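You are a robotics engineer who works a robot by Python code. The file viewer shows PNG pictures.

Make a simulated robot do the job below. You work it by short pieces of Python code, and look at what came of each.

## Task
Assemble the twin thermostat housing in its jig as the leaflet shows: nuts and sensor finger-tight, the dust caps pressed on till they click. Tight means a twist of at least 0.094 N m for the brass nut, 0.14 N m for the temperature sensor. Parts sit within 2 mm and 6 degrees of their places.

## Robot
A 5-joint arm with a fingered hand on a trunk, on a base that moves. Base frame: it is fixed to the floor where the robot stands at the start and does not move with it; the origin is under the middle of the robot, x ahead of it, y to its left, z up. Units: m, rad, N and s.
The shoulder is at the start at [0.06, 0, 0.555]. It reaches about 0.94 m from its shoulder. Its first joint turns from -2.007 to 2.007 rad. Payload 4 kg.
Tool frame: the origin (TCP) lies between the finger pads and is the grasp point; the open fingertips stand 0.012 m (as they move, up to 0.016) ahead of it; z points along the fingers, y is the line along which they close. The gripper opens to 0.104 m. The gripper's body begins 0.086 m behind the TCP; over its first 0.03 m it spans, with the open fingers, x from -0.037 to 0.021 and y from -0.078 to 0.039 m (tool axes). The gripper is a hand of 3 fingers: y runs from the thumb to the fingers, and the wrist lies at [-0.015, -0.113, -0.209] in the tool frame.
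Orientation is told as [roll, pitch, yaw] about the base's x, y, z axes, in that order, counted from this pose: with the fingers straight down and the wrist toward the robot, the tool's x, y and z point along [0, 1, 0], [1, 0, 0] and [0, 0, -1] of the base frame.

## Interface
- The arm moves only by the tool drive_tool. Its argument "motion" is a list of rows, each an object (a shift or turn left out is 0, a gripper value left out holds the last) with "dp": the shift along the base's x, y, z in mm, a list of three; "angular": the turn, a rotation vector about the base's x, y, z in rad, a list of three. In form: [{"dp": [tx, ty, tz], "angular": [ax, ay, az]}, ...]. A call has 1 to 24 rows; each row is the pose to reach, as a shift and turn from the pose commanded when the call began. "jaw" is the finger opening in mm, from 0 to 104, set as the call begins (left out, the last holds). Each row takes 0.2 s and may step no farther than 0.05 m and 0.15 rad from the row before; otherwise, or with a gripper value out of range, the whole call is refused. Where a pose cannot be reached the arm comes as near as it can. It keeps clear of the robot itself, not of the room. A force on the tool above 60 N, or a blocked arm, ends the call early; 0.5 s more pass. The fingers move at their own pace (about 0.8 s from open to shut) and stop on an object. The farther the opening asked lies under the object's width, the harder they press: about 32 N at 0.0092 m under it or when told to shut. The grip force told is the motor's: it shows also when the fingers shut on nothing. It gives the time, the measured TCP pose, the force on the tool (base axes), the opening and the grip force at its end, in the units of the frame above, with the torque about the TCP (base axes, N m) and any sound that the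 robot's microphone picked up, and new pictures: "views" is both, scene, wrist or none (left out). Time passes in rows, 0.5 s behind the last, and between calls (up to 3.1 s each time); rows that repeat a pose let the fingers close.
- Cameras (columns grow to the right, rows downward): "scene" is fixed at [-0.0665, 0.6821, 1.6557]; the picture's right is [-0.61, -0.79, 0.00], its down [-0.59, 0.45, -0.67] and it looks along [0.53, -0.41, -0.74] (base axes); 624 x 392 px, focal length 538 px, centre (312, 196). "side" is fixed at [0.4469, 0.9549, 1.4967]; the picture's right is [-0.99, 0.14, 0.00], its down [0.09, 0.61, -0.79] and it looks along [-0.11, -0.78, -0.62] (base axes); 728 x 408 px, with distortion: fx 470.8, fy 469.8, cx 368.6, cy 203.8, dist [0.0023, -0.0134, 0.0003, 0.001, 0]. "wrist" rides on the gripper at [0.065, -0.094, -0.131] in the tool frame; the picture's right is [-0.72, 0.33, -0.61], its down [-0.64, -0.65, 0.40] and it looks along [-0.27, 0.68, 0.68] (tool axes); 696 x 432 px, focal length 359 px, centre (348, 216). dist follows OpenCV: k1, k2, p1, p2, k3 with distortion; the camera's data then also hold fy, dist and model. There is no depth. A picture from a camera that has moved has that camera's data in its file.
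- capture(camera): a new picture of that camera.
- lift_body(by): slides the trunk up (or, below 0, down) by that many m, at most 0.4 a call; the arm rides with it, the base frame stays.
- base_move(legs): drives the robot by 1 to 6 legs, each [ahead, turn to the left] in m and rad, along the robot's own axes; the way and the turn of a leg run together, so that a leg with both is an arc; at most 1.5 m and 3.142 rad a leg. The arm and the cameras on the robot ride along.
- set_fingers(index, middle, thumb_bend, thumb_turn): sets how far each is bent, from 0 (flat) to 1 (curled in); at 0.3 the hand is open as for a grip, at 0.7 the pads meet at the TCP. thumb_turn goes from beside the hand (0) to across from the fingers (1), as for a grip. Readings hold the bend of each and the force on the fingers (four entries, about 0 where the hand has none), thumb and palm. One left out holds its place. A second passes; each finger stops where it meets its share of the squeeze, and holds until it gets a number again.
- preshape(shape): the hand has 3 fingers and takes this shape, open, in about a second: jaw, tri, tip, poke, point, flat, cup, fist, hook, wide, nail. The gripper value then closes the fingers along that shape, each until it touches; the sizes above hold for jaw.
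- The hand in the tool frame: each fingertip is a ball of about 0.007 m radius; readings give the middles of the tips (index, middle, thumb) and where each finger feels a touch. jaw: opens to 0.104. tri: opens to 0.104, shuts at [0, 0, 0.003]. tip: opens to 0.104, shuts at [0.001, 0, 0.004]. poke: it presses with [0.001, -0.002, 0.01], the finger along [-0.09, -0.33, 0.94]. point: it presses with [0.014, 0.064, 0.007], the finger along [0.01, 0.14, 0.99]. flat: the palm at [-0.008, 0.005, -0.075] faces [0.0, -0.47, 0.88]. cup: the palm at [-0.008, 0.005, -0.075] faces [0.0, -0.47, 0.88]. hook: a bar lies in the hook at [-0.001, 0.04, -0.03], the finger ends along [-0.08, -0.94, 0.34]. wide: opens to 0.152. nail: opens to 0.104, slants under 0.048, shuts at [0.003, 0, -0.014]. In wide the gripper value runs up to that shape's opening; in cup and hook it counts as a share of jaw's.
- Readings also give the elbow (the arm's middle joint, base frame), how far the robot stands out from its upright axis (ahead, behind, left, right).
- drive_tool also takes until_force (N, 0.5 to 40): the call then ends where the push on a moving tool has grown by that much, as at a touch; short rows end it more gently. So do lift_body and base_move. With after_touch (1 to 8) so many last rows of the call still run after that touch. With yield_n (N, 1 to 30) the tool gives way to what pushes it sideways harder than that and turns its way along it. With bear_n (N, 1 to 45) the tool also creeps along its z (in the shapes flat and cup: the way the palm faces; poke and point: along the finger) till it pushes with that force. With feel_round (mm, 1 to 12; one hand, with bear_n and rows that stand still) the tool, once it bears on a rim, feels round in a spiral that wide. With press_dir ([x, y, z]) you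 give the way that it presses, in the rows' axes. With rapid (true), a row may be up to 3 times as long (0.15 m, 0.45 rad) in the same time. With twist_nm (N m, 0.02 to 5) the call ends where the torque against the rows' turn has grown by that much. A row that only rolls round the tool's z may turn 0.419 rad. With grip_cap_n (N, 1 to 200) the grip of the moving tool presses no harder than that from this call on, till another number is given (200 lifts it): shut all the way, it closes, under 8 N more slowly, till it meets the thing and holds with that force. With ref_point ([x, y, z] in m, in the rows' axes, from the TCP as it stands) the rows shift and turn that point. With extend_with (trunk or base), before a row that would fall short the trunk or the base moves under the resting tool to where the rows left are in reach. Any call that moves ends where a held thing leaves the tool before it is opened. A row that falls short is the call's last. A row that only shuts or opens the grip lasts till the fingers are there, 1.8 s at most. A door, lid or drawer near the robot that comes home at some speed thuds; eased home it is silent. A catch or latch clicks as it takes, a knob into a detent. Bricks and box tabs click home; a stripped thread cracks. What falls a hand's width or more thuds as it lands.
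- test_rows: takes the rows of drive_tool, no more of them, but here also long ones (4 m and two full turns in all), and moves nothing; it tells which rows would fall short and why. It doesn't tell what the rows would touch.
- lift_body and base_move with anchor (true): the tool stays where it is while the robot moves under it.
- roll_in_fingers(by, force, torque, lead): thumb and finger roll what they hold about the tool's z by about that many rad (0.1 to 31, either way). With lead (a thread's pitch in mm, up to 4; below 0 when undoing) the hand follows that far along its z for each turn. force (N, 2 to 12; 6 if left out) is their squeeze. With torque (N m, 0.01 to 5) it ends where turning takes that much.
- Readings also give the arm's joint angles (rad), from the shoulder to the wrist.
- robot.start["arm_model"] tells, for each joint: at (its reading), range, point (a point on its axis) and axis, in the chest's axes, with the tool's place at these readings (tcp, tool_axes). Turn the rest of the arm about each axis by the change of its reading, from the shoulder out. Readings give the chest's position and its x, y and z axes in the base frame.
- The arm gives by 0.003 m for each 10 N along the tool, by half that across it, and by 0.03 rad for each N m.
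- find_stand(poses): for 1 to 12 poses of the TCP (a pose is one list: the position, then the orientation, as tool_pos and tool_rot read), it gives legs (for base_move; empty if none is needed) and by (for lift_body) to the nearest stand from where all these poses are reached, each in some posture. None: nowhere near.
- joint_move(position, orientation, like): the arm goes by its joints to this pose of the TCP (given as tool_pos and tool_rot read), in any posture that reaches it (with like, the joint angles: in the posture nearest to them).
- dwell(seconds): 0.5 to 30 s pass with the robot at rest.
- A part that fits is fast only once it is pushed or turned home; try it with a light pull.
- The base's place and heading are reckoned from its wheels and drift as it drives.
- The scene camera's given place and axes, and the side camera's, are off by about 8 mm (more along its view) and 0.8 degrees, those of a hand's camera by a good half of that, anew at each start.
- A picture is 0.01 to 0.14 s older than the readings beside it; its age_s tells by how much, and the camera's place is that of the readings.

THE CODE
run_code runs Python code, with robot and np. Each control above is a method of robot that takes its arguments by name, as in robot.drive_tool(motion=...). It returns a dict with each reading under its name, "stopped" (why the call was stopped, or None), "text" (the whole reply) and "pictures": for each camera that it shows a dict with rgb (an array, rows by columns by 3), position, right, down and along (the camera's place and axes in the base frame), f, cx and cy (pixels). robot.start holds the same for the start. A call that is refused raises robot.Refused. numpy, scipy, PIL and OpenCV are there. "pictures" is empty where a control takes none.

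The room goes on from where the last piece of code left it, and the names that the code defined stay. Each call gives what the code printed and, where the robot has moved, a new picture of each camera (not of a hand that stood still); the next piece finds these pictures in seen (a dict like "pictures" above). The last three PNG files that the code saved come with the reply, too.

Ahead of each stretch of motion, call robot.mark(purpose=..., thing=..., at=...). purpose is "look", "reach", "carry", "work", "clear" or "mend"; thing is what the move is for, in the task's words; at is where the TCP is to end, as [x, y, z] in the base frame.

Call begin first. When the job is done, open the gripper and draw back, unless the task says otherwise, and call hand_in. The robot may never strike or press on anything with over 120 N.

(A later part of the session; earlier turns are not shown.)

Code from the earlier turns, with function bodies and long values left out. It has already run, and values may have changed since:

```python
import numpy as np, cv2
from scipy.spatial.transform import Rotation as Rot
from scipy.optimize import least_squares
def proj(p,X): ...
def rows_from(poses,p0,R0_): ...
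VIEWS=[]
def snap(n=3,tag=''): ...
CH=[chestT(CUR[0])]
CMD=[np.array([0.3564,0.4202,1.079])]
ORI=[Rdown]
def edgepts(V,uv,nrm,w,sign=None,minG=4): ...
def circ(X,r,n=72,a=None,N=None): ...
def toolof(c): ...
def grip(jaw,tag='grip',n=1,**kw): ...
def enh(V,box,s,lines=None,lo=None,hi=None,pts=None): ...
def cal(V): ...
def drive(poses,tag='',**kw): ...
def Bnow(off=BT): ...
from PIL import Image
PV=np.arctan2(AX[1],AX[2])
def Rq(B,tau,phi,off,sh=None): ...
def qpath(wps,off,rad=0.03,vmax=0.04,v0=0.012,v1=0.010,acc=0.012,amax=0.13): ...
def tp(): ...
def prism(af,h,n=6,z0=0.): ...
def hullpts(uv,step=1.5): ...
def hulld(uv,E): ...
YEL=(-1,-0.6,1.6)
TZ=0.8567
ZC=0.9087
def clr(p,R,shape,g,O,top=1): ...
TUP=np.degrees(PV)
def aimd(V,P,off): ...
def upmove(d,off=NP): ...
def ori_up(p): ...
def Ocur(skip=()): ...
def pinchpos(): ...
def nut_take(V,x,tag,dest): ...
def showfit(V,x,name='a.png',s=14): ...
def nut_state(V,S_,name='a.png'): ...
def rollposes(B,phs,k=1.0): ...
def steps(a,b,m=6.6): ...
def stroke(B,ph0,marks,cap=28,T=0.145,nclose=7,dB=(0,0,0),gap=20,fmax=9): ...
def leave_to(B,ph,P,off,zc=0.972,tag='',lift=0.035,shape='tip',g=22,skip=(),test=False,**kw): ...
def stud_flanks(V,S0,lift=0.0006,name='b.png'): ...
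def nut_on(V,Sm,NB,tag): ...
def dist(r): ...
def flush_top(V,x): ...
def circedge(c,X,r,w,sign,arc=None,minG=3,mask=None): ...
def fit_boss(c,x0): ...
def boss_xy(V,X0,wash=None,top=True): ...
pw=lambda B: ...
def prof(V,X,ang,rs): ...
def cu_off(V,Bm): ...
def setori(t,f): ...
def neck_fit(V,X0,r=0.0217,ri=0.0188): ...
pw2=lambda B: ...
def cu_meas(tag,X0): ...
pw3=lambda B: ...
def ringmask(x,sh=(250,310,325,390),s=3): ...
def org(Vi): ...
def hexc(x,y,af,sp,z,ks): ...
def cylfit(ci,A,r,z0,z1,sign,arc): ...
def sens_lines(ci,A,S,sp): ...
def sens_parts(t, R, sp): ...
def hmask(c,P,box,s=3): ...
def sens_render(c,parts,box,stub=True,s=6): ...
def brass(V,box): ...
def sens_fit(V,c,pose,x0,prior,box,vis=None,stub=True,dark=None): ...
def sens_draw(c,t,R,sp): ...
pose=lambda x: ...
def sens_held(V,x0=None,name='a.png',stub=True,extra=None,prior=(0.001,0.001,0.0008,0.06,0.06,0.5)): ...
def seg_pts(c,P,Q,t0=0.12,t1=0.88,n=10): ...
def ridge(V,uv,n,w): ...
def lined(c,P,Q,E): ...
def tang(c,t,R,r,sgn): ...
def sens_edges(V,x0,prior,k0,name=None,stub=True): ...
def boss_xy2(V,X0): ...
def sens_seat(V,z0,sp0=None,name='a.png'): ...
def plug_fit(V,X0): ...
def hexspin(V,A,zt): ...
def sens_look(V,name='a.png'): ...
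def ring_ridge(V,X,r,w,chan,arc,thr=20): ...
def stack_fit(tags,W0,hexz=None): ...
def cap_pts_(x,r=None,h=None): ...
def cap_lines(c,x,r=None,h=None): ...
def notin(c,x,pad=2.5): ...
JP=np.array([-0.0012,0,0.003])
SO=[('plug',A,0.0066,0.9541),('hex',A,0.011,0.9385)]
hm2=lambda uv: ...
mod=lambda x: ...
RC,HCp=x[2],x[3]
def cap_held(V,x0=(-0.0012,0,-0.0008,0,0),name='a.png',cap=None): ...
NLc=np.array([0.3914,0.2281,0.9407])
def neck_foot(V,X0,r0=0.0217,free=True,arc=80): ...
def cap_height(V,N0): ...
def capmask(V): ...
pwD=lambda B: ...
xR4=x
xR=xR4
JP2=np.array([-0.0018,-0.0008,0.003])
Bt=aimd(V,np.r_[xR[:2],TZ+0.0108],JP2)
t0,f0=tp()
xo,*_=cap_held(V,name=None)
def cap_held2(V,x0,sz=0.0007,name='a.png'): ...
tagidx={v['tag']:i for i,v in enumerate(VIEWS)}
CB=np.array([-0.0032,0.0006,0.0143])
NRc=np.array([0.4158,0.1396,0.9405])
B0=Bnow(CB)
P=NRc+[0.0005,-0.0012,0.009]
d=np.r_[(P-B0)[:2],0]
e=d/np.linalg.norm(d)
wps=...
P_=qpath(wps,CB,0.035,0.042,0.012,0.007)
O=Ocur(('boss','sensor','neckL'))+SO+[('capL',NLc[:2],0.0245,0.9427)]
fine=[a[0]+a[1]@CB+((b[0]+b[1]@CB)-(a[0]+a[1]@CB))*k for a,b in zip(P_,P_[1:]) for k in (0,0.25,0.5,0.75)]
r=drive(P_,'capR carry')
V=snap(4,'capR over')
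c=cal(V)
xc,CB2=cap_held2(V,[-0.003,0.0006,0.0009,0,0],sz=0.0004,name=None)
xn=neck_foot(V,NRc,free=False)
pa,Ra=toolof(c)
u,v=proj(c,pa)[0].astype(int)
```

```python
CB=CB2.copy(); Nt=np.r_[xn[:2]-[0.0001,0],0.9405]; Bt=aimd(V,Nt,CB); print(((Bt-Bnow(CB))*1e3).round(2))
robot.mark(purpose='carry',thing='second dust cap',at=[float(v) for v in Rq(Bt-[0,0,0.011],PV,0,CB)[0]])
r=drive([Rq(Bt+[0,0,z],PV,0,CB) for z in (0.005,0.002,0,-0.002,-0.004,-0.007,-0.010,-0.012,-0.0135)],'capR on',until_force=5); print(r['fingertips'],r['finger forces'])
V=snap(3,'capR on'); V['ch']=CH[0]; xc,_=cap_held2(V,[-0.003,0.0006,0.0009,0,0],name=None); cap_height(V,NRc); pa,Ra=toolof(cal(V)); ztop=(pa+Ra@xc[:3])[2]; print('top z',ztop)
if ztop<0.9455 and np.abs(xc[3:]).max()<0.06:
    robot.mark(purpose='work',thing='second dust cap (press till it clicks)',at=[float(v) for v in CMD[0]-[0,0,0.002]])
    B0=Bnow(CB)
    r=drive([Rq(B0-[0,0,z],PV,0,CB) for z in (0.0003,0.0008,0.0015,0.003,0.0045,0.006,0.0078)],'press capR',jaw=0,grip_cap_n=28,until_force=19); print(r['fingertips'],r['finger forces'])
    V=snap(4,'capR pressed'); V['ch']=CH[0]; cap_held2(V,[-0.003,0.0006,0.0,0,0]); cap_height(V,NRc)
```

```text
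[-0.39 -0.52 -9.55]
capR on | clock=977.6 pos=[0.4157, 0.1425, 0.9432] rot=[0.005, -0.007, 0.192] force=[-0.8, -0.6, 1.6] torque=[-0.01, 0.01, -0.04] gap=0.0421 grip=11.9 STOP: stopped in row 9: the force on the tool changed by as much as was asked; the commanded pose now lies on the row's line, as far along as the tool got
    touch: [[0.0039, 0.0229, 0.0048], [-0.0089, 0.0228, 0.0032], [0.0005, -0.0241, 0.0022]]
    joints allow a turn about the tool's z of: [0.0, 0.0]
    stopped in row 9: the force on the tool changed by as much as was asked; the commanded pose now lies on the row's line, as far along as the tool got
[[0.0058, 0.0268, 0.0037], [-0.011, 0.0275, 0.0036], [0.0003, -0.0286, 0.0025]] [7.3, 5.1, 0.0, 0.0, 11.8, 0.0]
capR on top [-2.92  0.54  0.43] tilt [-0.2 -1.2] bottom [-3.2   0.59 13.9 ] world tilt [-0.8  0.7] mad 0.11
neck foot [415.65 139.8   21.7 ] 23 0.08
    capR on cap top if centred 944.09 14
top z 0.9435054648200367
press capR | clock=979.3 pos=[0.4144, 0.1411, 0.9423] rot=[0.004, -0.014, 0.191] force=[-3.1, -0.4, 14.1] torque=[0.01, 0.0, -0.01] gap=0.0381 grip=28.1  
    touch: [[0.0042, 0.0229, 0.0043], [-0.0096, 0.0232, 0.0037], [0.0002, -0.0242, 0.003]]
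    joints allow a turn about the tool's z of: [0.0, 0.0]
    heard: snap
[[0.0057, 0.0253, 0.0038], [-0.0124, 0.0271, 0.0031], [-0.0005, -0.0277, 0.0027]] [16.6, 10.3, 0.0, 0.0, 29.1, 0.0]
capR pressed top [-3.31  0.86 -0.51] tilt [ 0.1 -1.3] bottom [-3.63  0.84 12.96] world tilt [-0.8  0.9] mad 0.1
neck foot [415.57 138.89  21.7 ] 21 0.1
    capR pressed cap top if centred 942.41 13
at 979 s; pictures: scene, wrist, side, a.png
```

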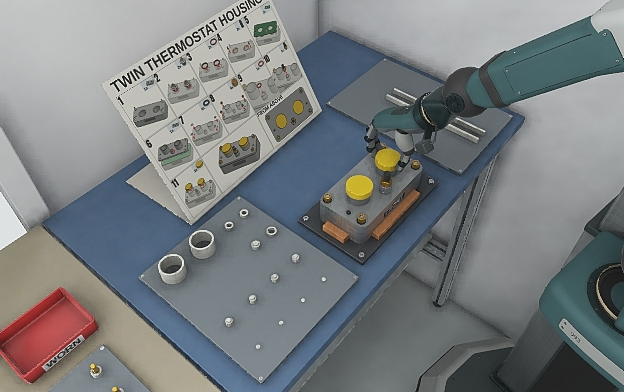

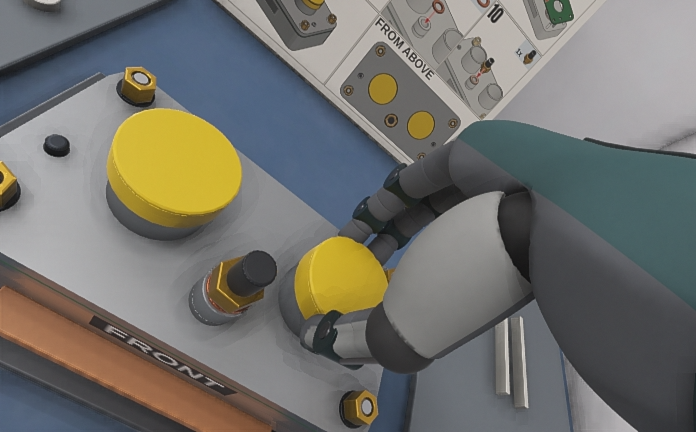

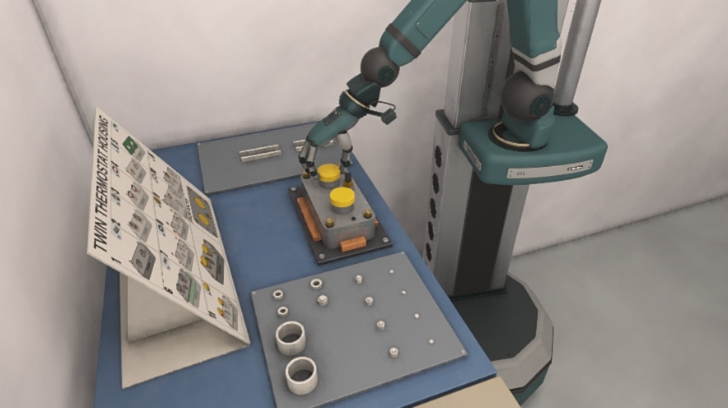

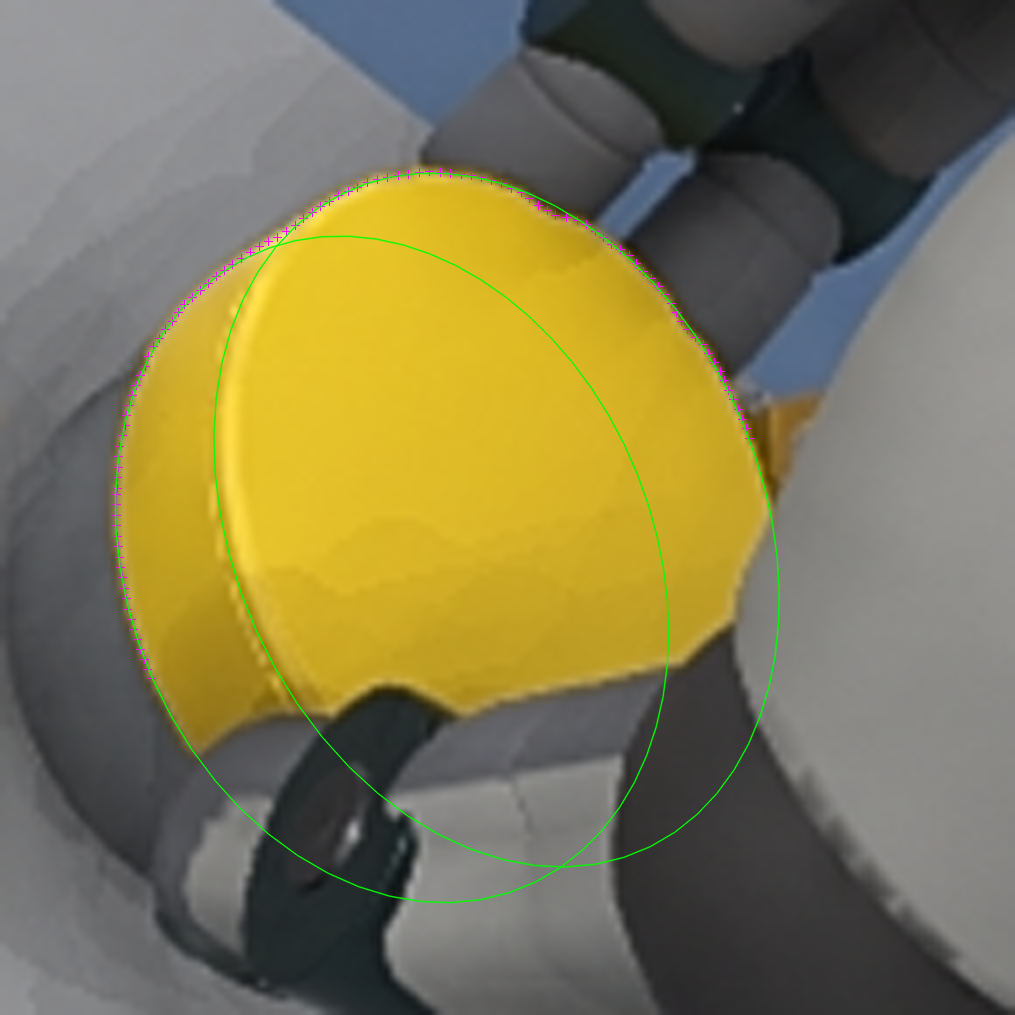

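```python
robot.mark(purpose='work',thing='second dust cap (light pull to check)',at=[float(v) for v in CMD[0]+[0,0,0.008]])
B1=Bnow(CB)
r=drive([Rq(B1+[0,0,z],PV,0,CB) for z in (0.0025,0.0047,0.0062)],'ease',grip_cap_n=14); print(r['finger forces'])
up=float(np.clip(0.0009+0.0004*r['contact_force'][2],0.0008,0.0026)); B1=Bnow(CB); print(up)
r=drive([Rq(B1+[0,0,z*up],PV,0,CB) for z in (0.3,0.6,0.87,1,1,1,1)],'pull capR',grip_cap_n=4); print(r['fingertips'],r['finger forces'])
V=snap(4,'capR pulled'); V['ch']=CH[0]; cap_height(V,NRc)
```

```text
ease | clock=980.4 pos=[0.414, 0.1417, 0.9422] rot=[0.005, -0.009, 0.188] force=[-0.6, -0.2, 2.9] torque=[-0.02, -0.02, -0.04] gap=0.0409 grip=14.2  
    touch: [[0.0052, 0.0225, 0.004], [-0.0088, 0.0227, 0.003], [0.0006, -0.0241, 0.0035]]
    joints allow a turn about the tool's z of: [0.0, 0.0]
[10.3, 6.0, 0.1, 0.0, 15.9, 0.0]
0.00206
pull capR | clock=981.9 pos=[0.4149, 0.1412, 0.9437] rot=[0.005, -0.009, 0.188] force=[-0.4, 0.7, -2.6] torque=[0.01, -0.04, -0.03] gap=0.0421 grip=3.3  
    mean force: [0.05, 0.39, -1.44]
    touch: [[0.0042, 0.0233, 0.0027], [-0.009, 0.0231, 0.0031], [-0.0003, -0.0243, 0.0033]]
    joints allow a turn about the tool's z of: [0.0, 0.0]
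[[0.0059, 0.0276, 0.0045], [-0.0105, 0.0274, 0.0018], [-0.0008, -0.0304, 0.0033]] [2.9, 2.1, 0.0, 0.1, 4.2, 0.0]
neck foot [415.7 139.4  21.7] 23 0.08
    capR pulled cap top if centred 942.58 14
at 982 s; pictures: scene, wrist, side
```

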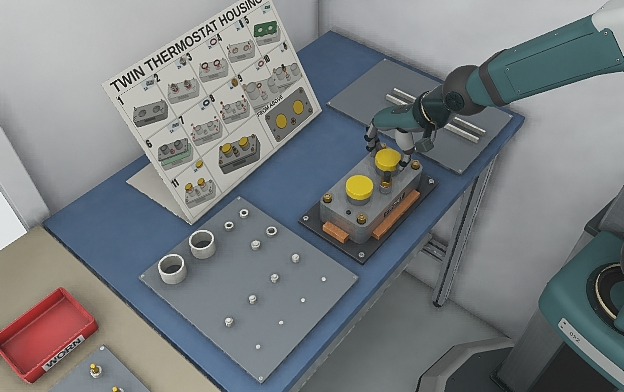

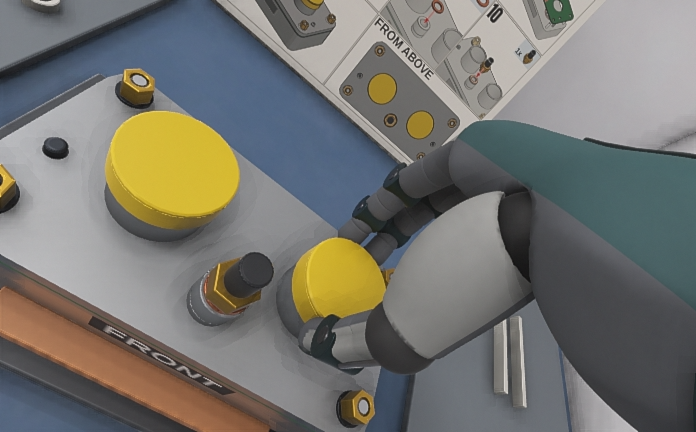

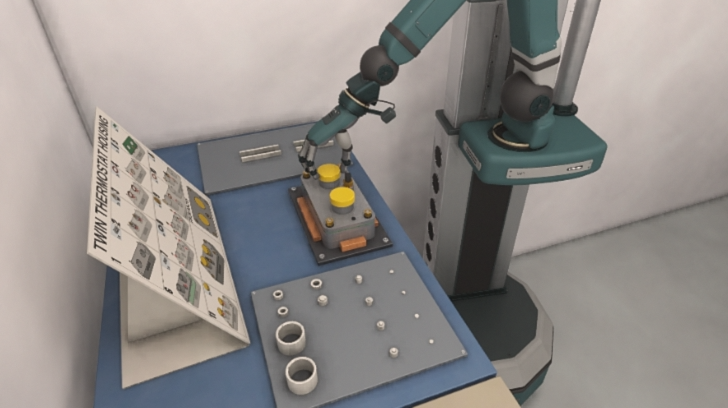

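```python
B0=Bnow(JP); P=np.array([0.392,0.105,1.06])
P_=qpath([(np.r_[B0[:2],0.975],TUP,0),(np.r_[(0.6*B0+0.4*P)[:2],1.02],TUP,0),(P,TUP,0)],JP,0.03,0.035,0.008,0.010)
print(robot.test_rows(motion=rows_from(P_,*CMD))['text'][:40])
robot.mark(purpose='clear',thing='second dust cap',at=[float(v) for v in P_[-1][0]])
r=drive([(CMD[0],CMD[1])]*3+P_,'draw back',jaw=80,grip_cap_n=200); print(r['fingertips'],r['finger forces'])
V=snap(6,'final'); V['ch']=CH[0]; c=cal(V)
Image.fromarray(V['rgb']).resize((1392,864),Image.LANCZOS).save('a.png')
a=np.mean([robot.capture(camera='scene')['pictures']['scene']['rgb'] for i in range(5)],0).astype(np.uint8); b=np.mean([robot.capture(camera='side')['pictures']['side']['rgb'] for i in range(5)],0).astype(np.uint8)
Image.fromarray(np.hstack([np.array(Image.fromarray(a[130:275,295:440]).resize((870,870),Image.LANCZOS)),np.array(Image.fromarray(b[145:270,280:405]).resize((870,870),Image.LANCZOS))])).save('b.png')
s0=robot.start['pictures']; print(list(s0))
if 'scene' in s0: Image.fromarray(np.hstack([s0['scene']['rgb'],a])).resize((1872,588),Image.LANCZOS).save('c.png')
```

```text
every row is in reach
fingertips at the 
draw back | clock=985.1 pos=[0.392, 0.1073, 1.0632] rot=[0.004, -0.008, 0.126] force=[-0.4, 0.3, 0.0] torque=[0.0, 0.0, -0.01] gap=0.0803 grip=0.0  
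    joints allow a turn about the tool's z of: [0.0, 0.0]
[[0.0064, 0.0471, 0.0043], [-0.0106, 0.0472, 0.0033], [-0.0004, -0.0478, 0.0026]] [0.0, 0.0, 0.1, 0.0, 0.0, 0.0]
['scene', 'wrist', 'side']
at 985 s; pictures: scene, wrist, side, a.png, b.png, c.png
```

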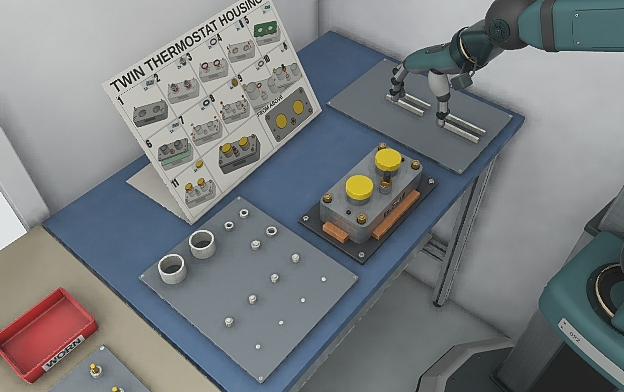

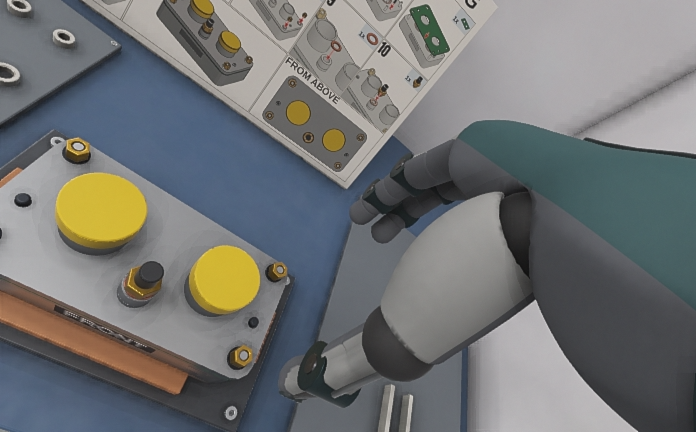

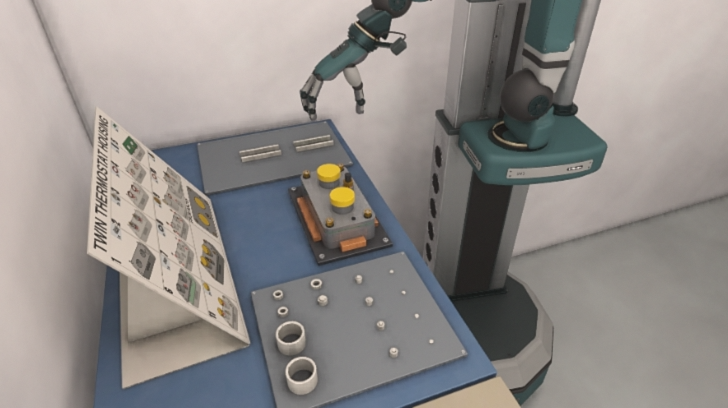

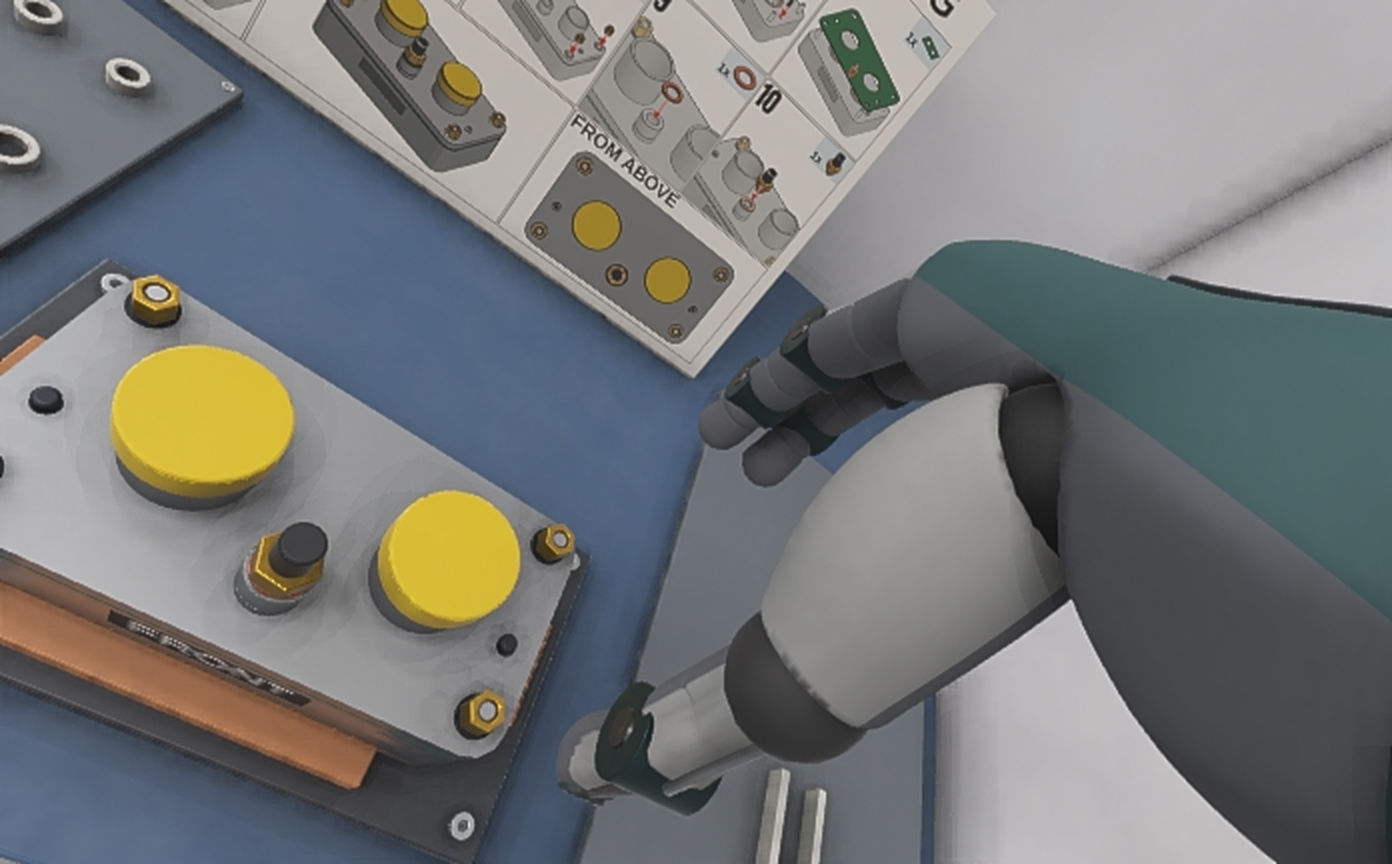

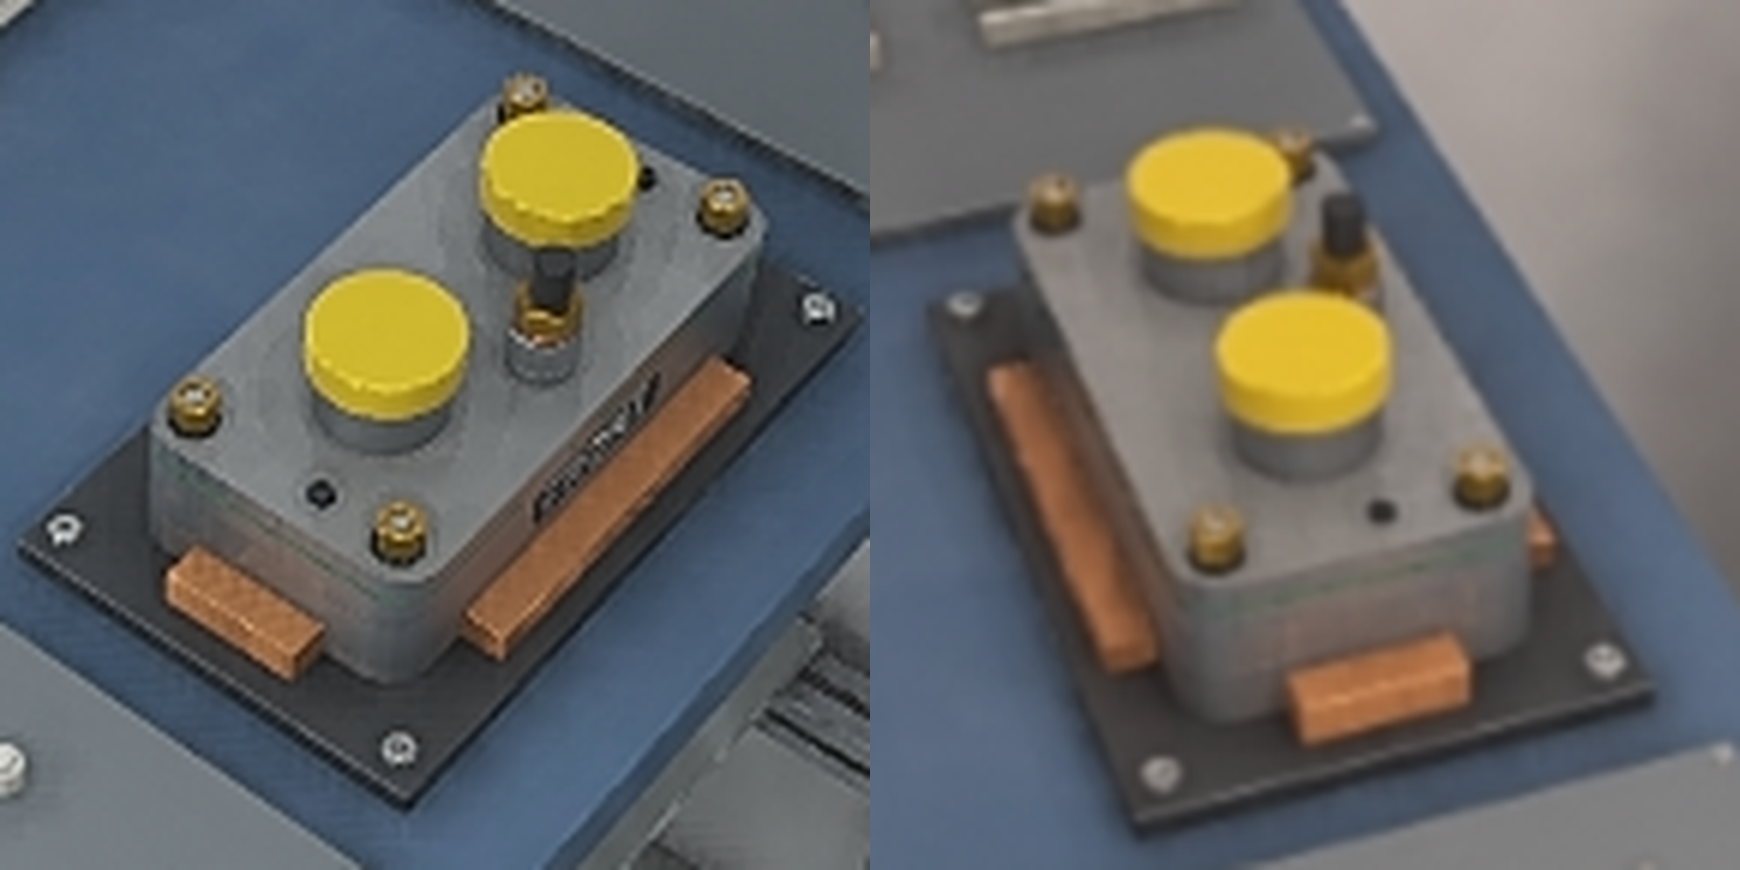

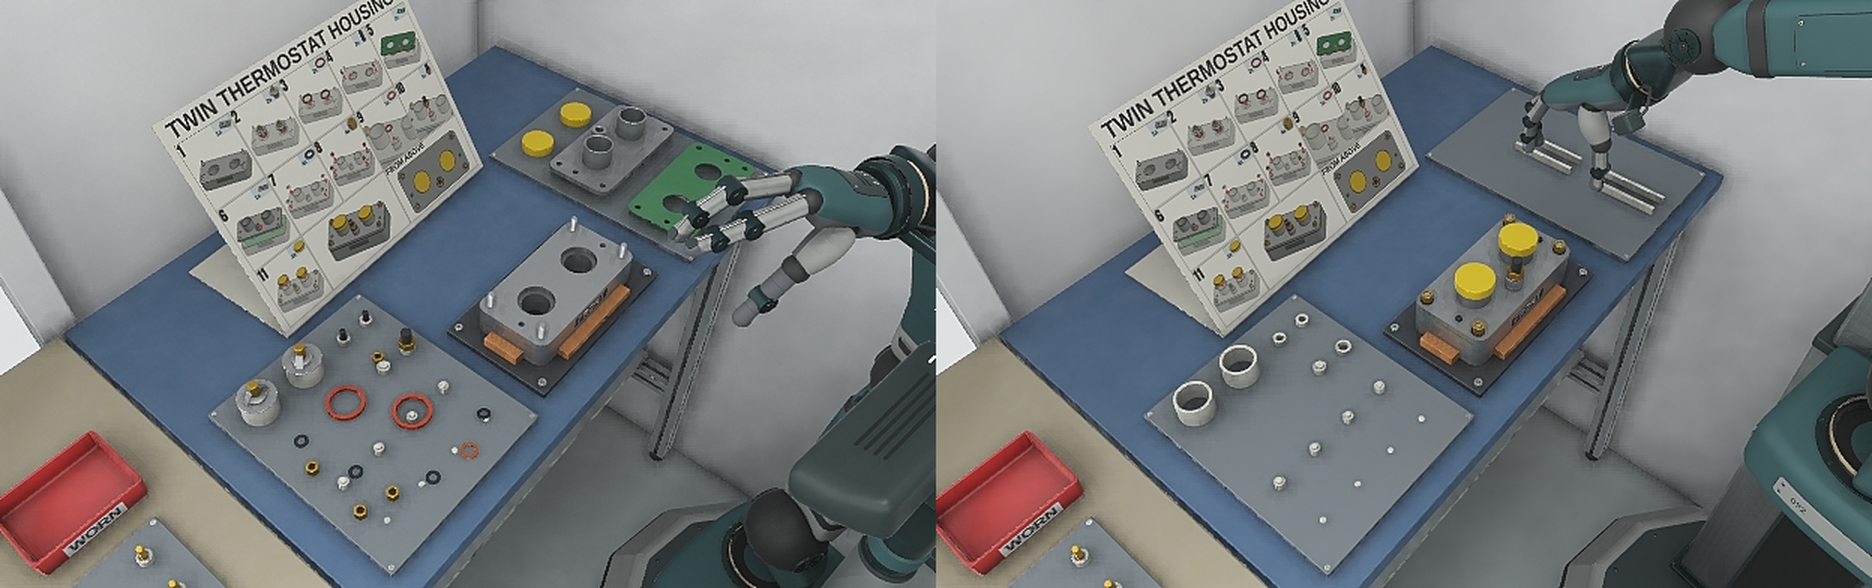

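```python
from PIL import Image
for cam in ["scene","side","wrist"]:
    r = robot.capture(camera=cam)
    p = r["pictures"][cam]
    im = Image.fromarray(np.asarray(p["rgb"]).astype(np.uint8))
    im = im.resize((im.width*2, im.height*2), Image.LANCZOS)
    im.save(f"final_{cam}.png")
print(r["text"][:1500])
```

```text
taken
at 985 s; pictures: final_scene.png, final_side.png, final_wrist.png
```

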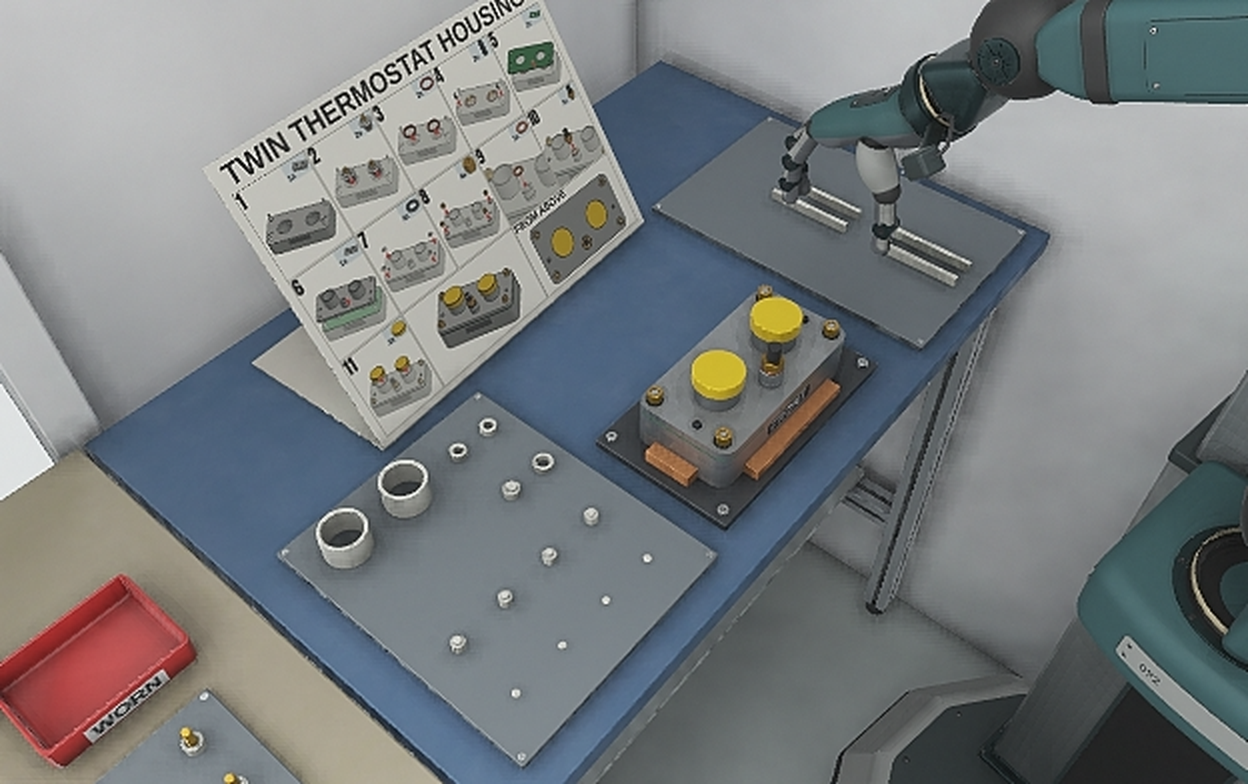

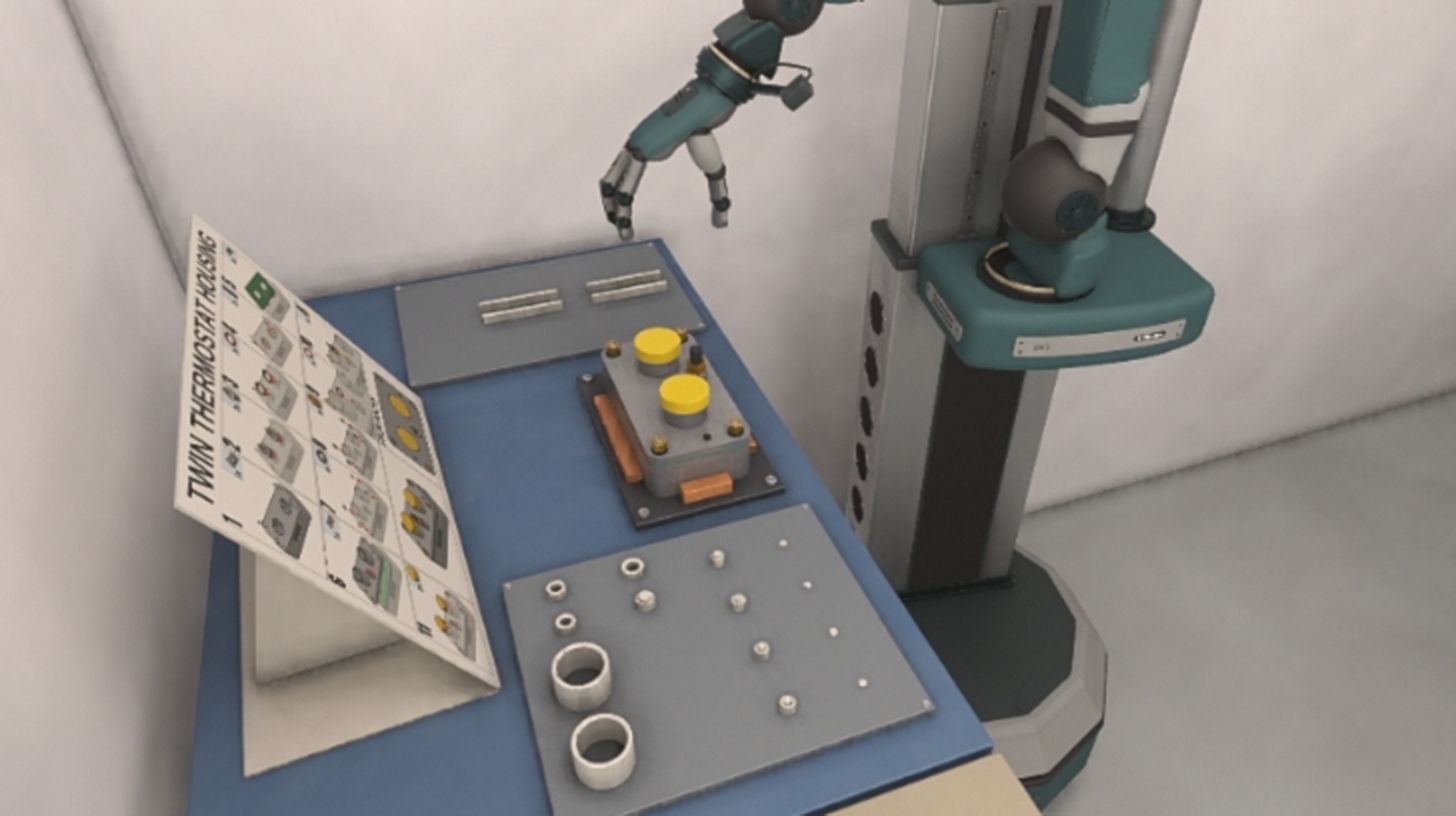

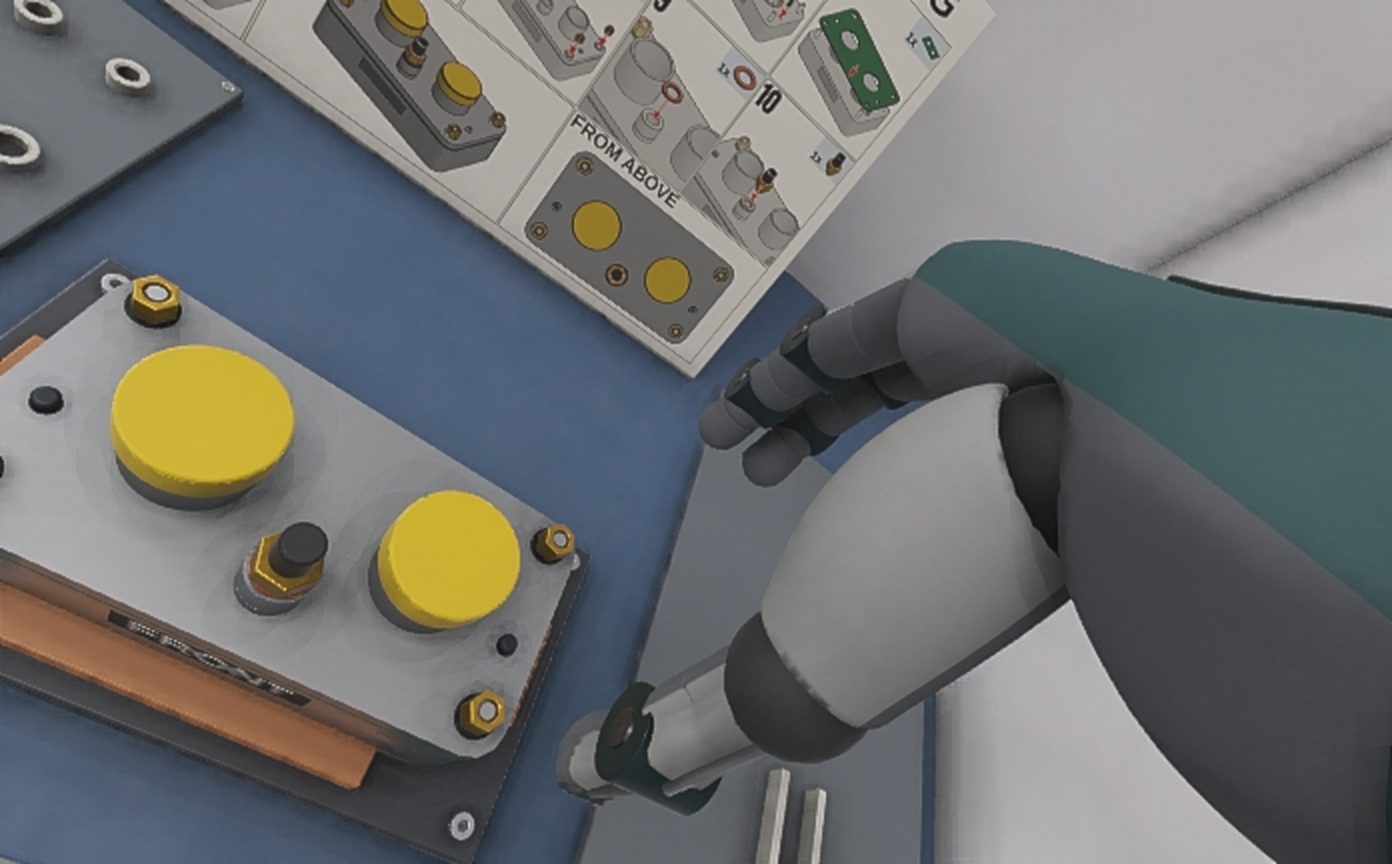

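Request:
hand_in()

```text
Handed in.
```

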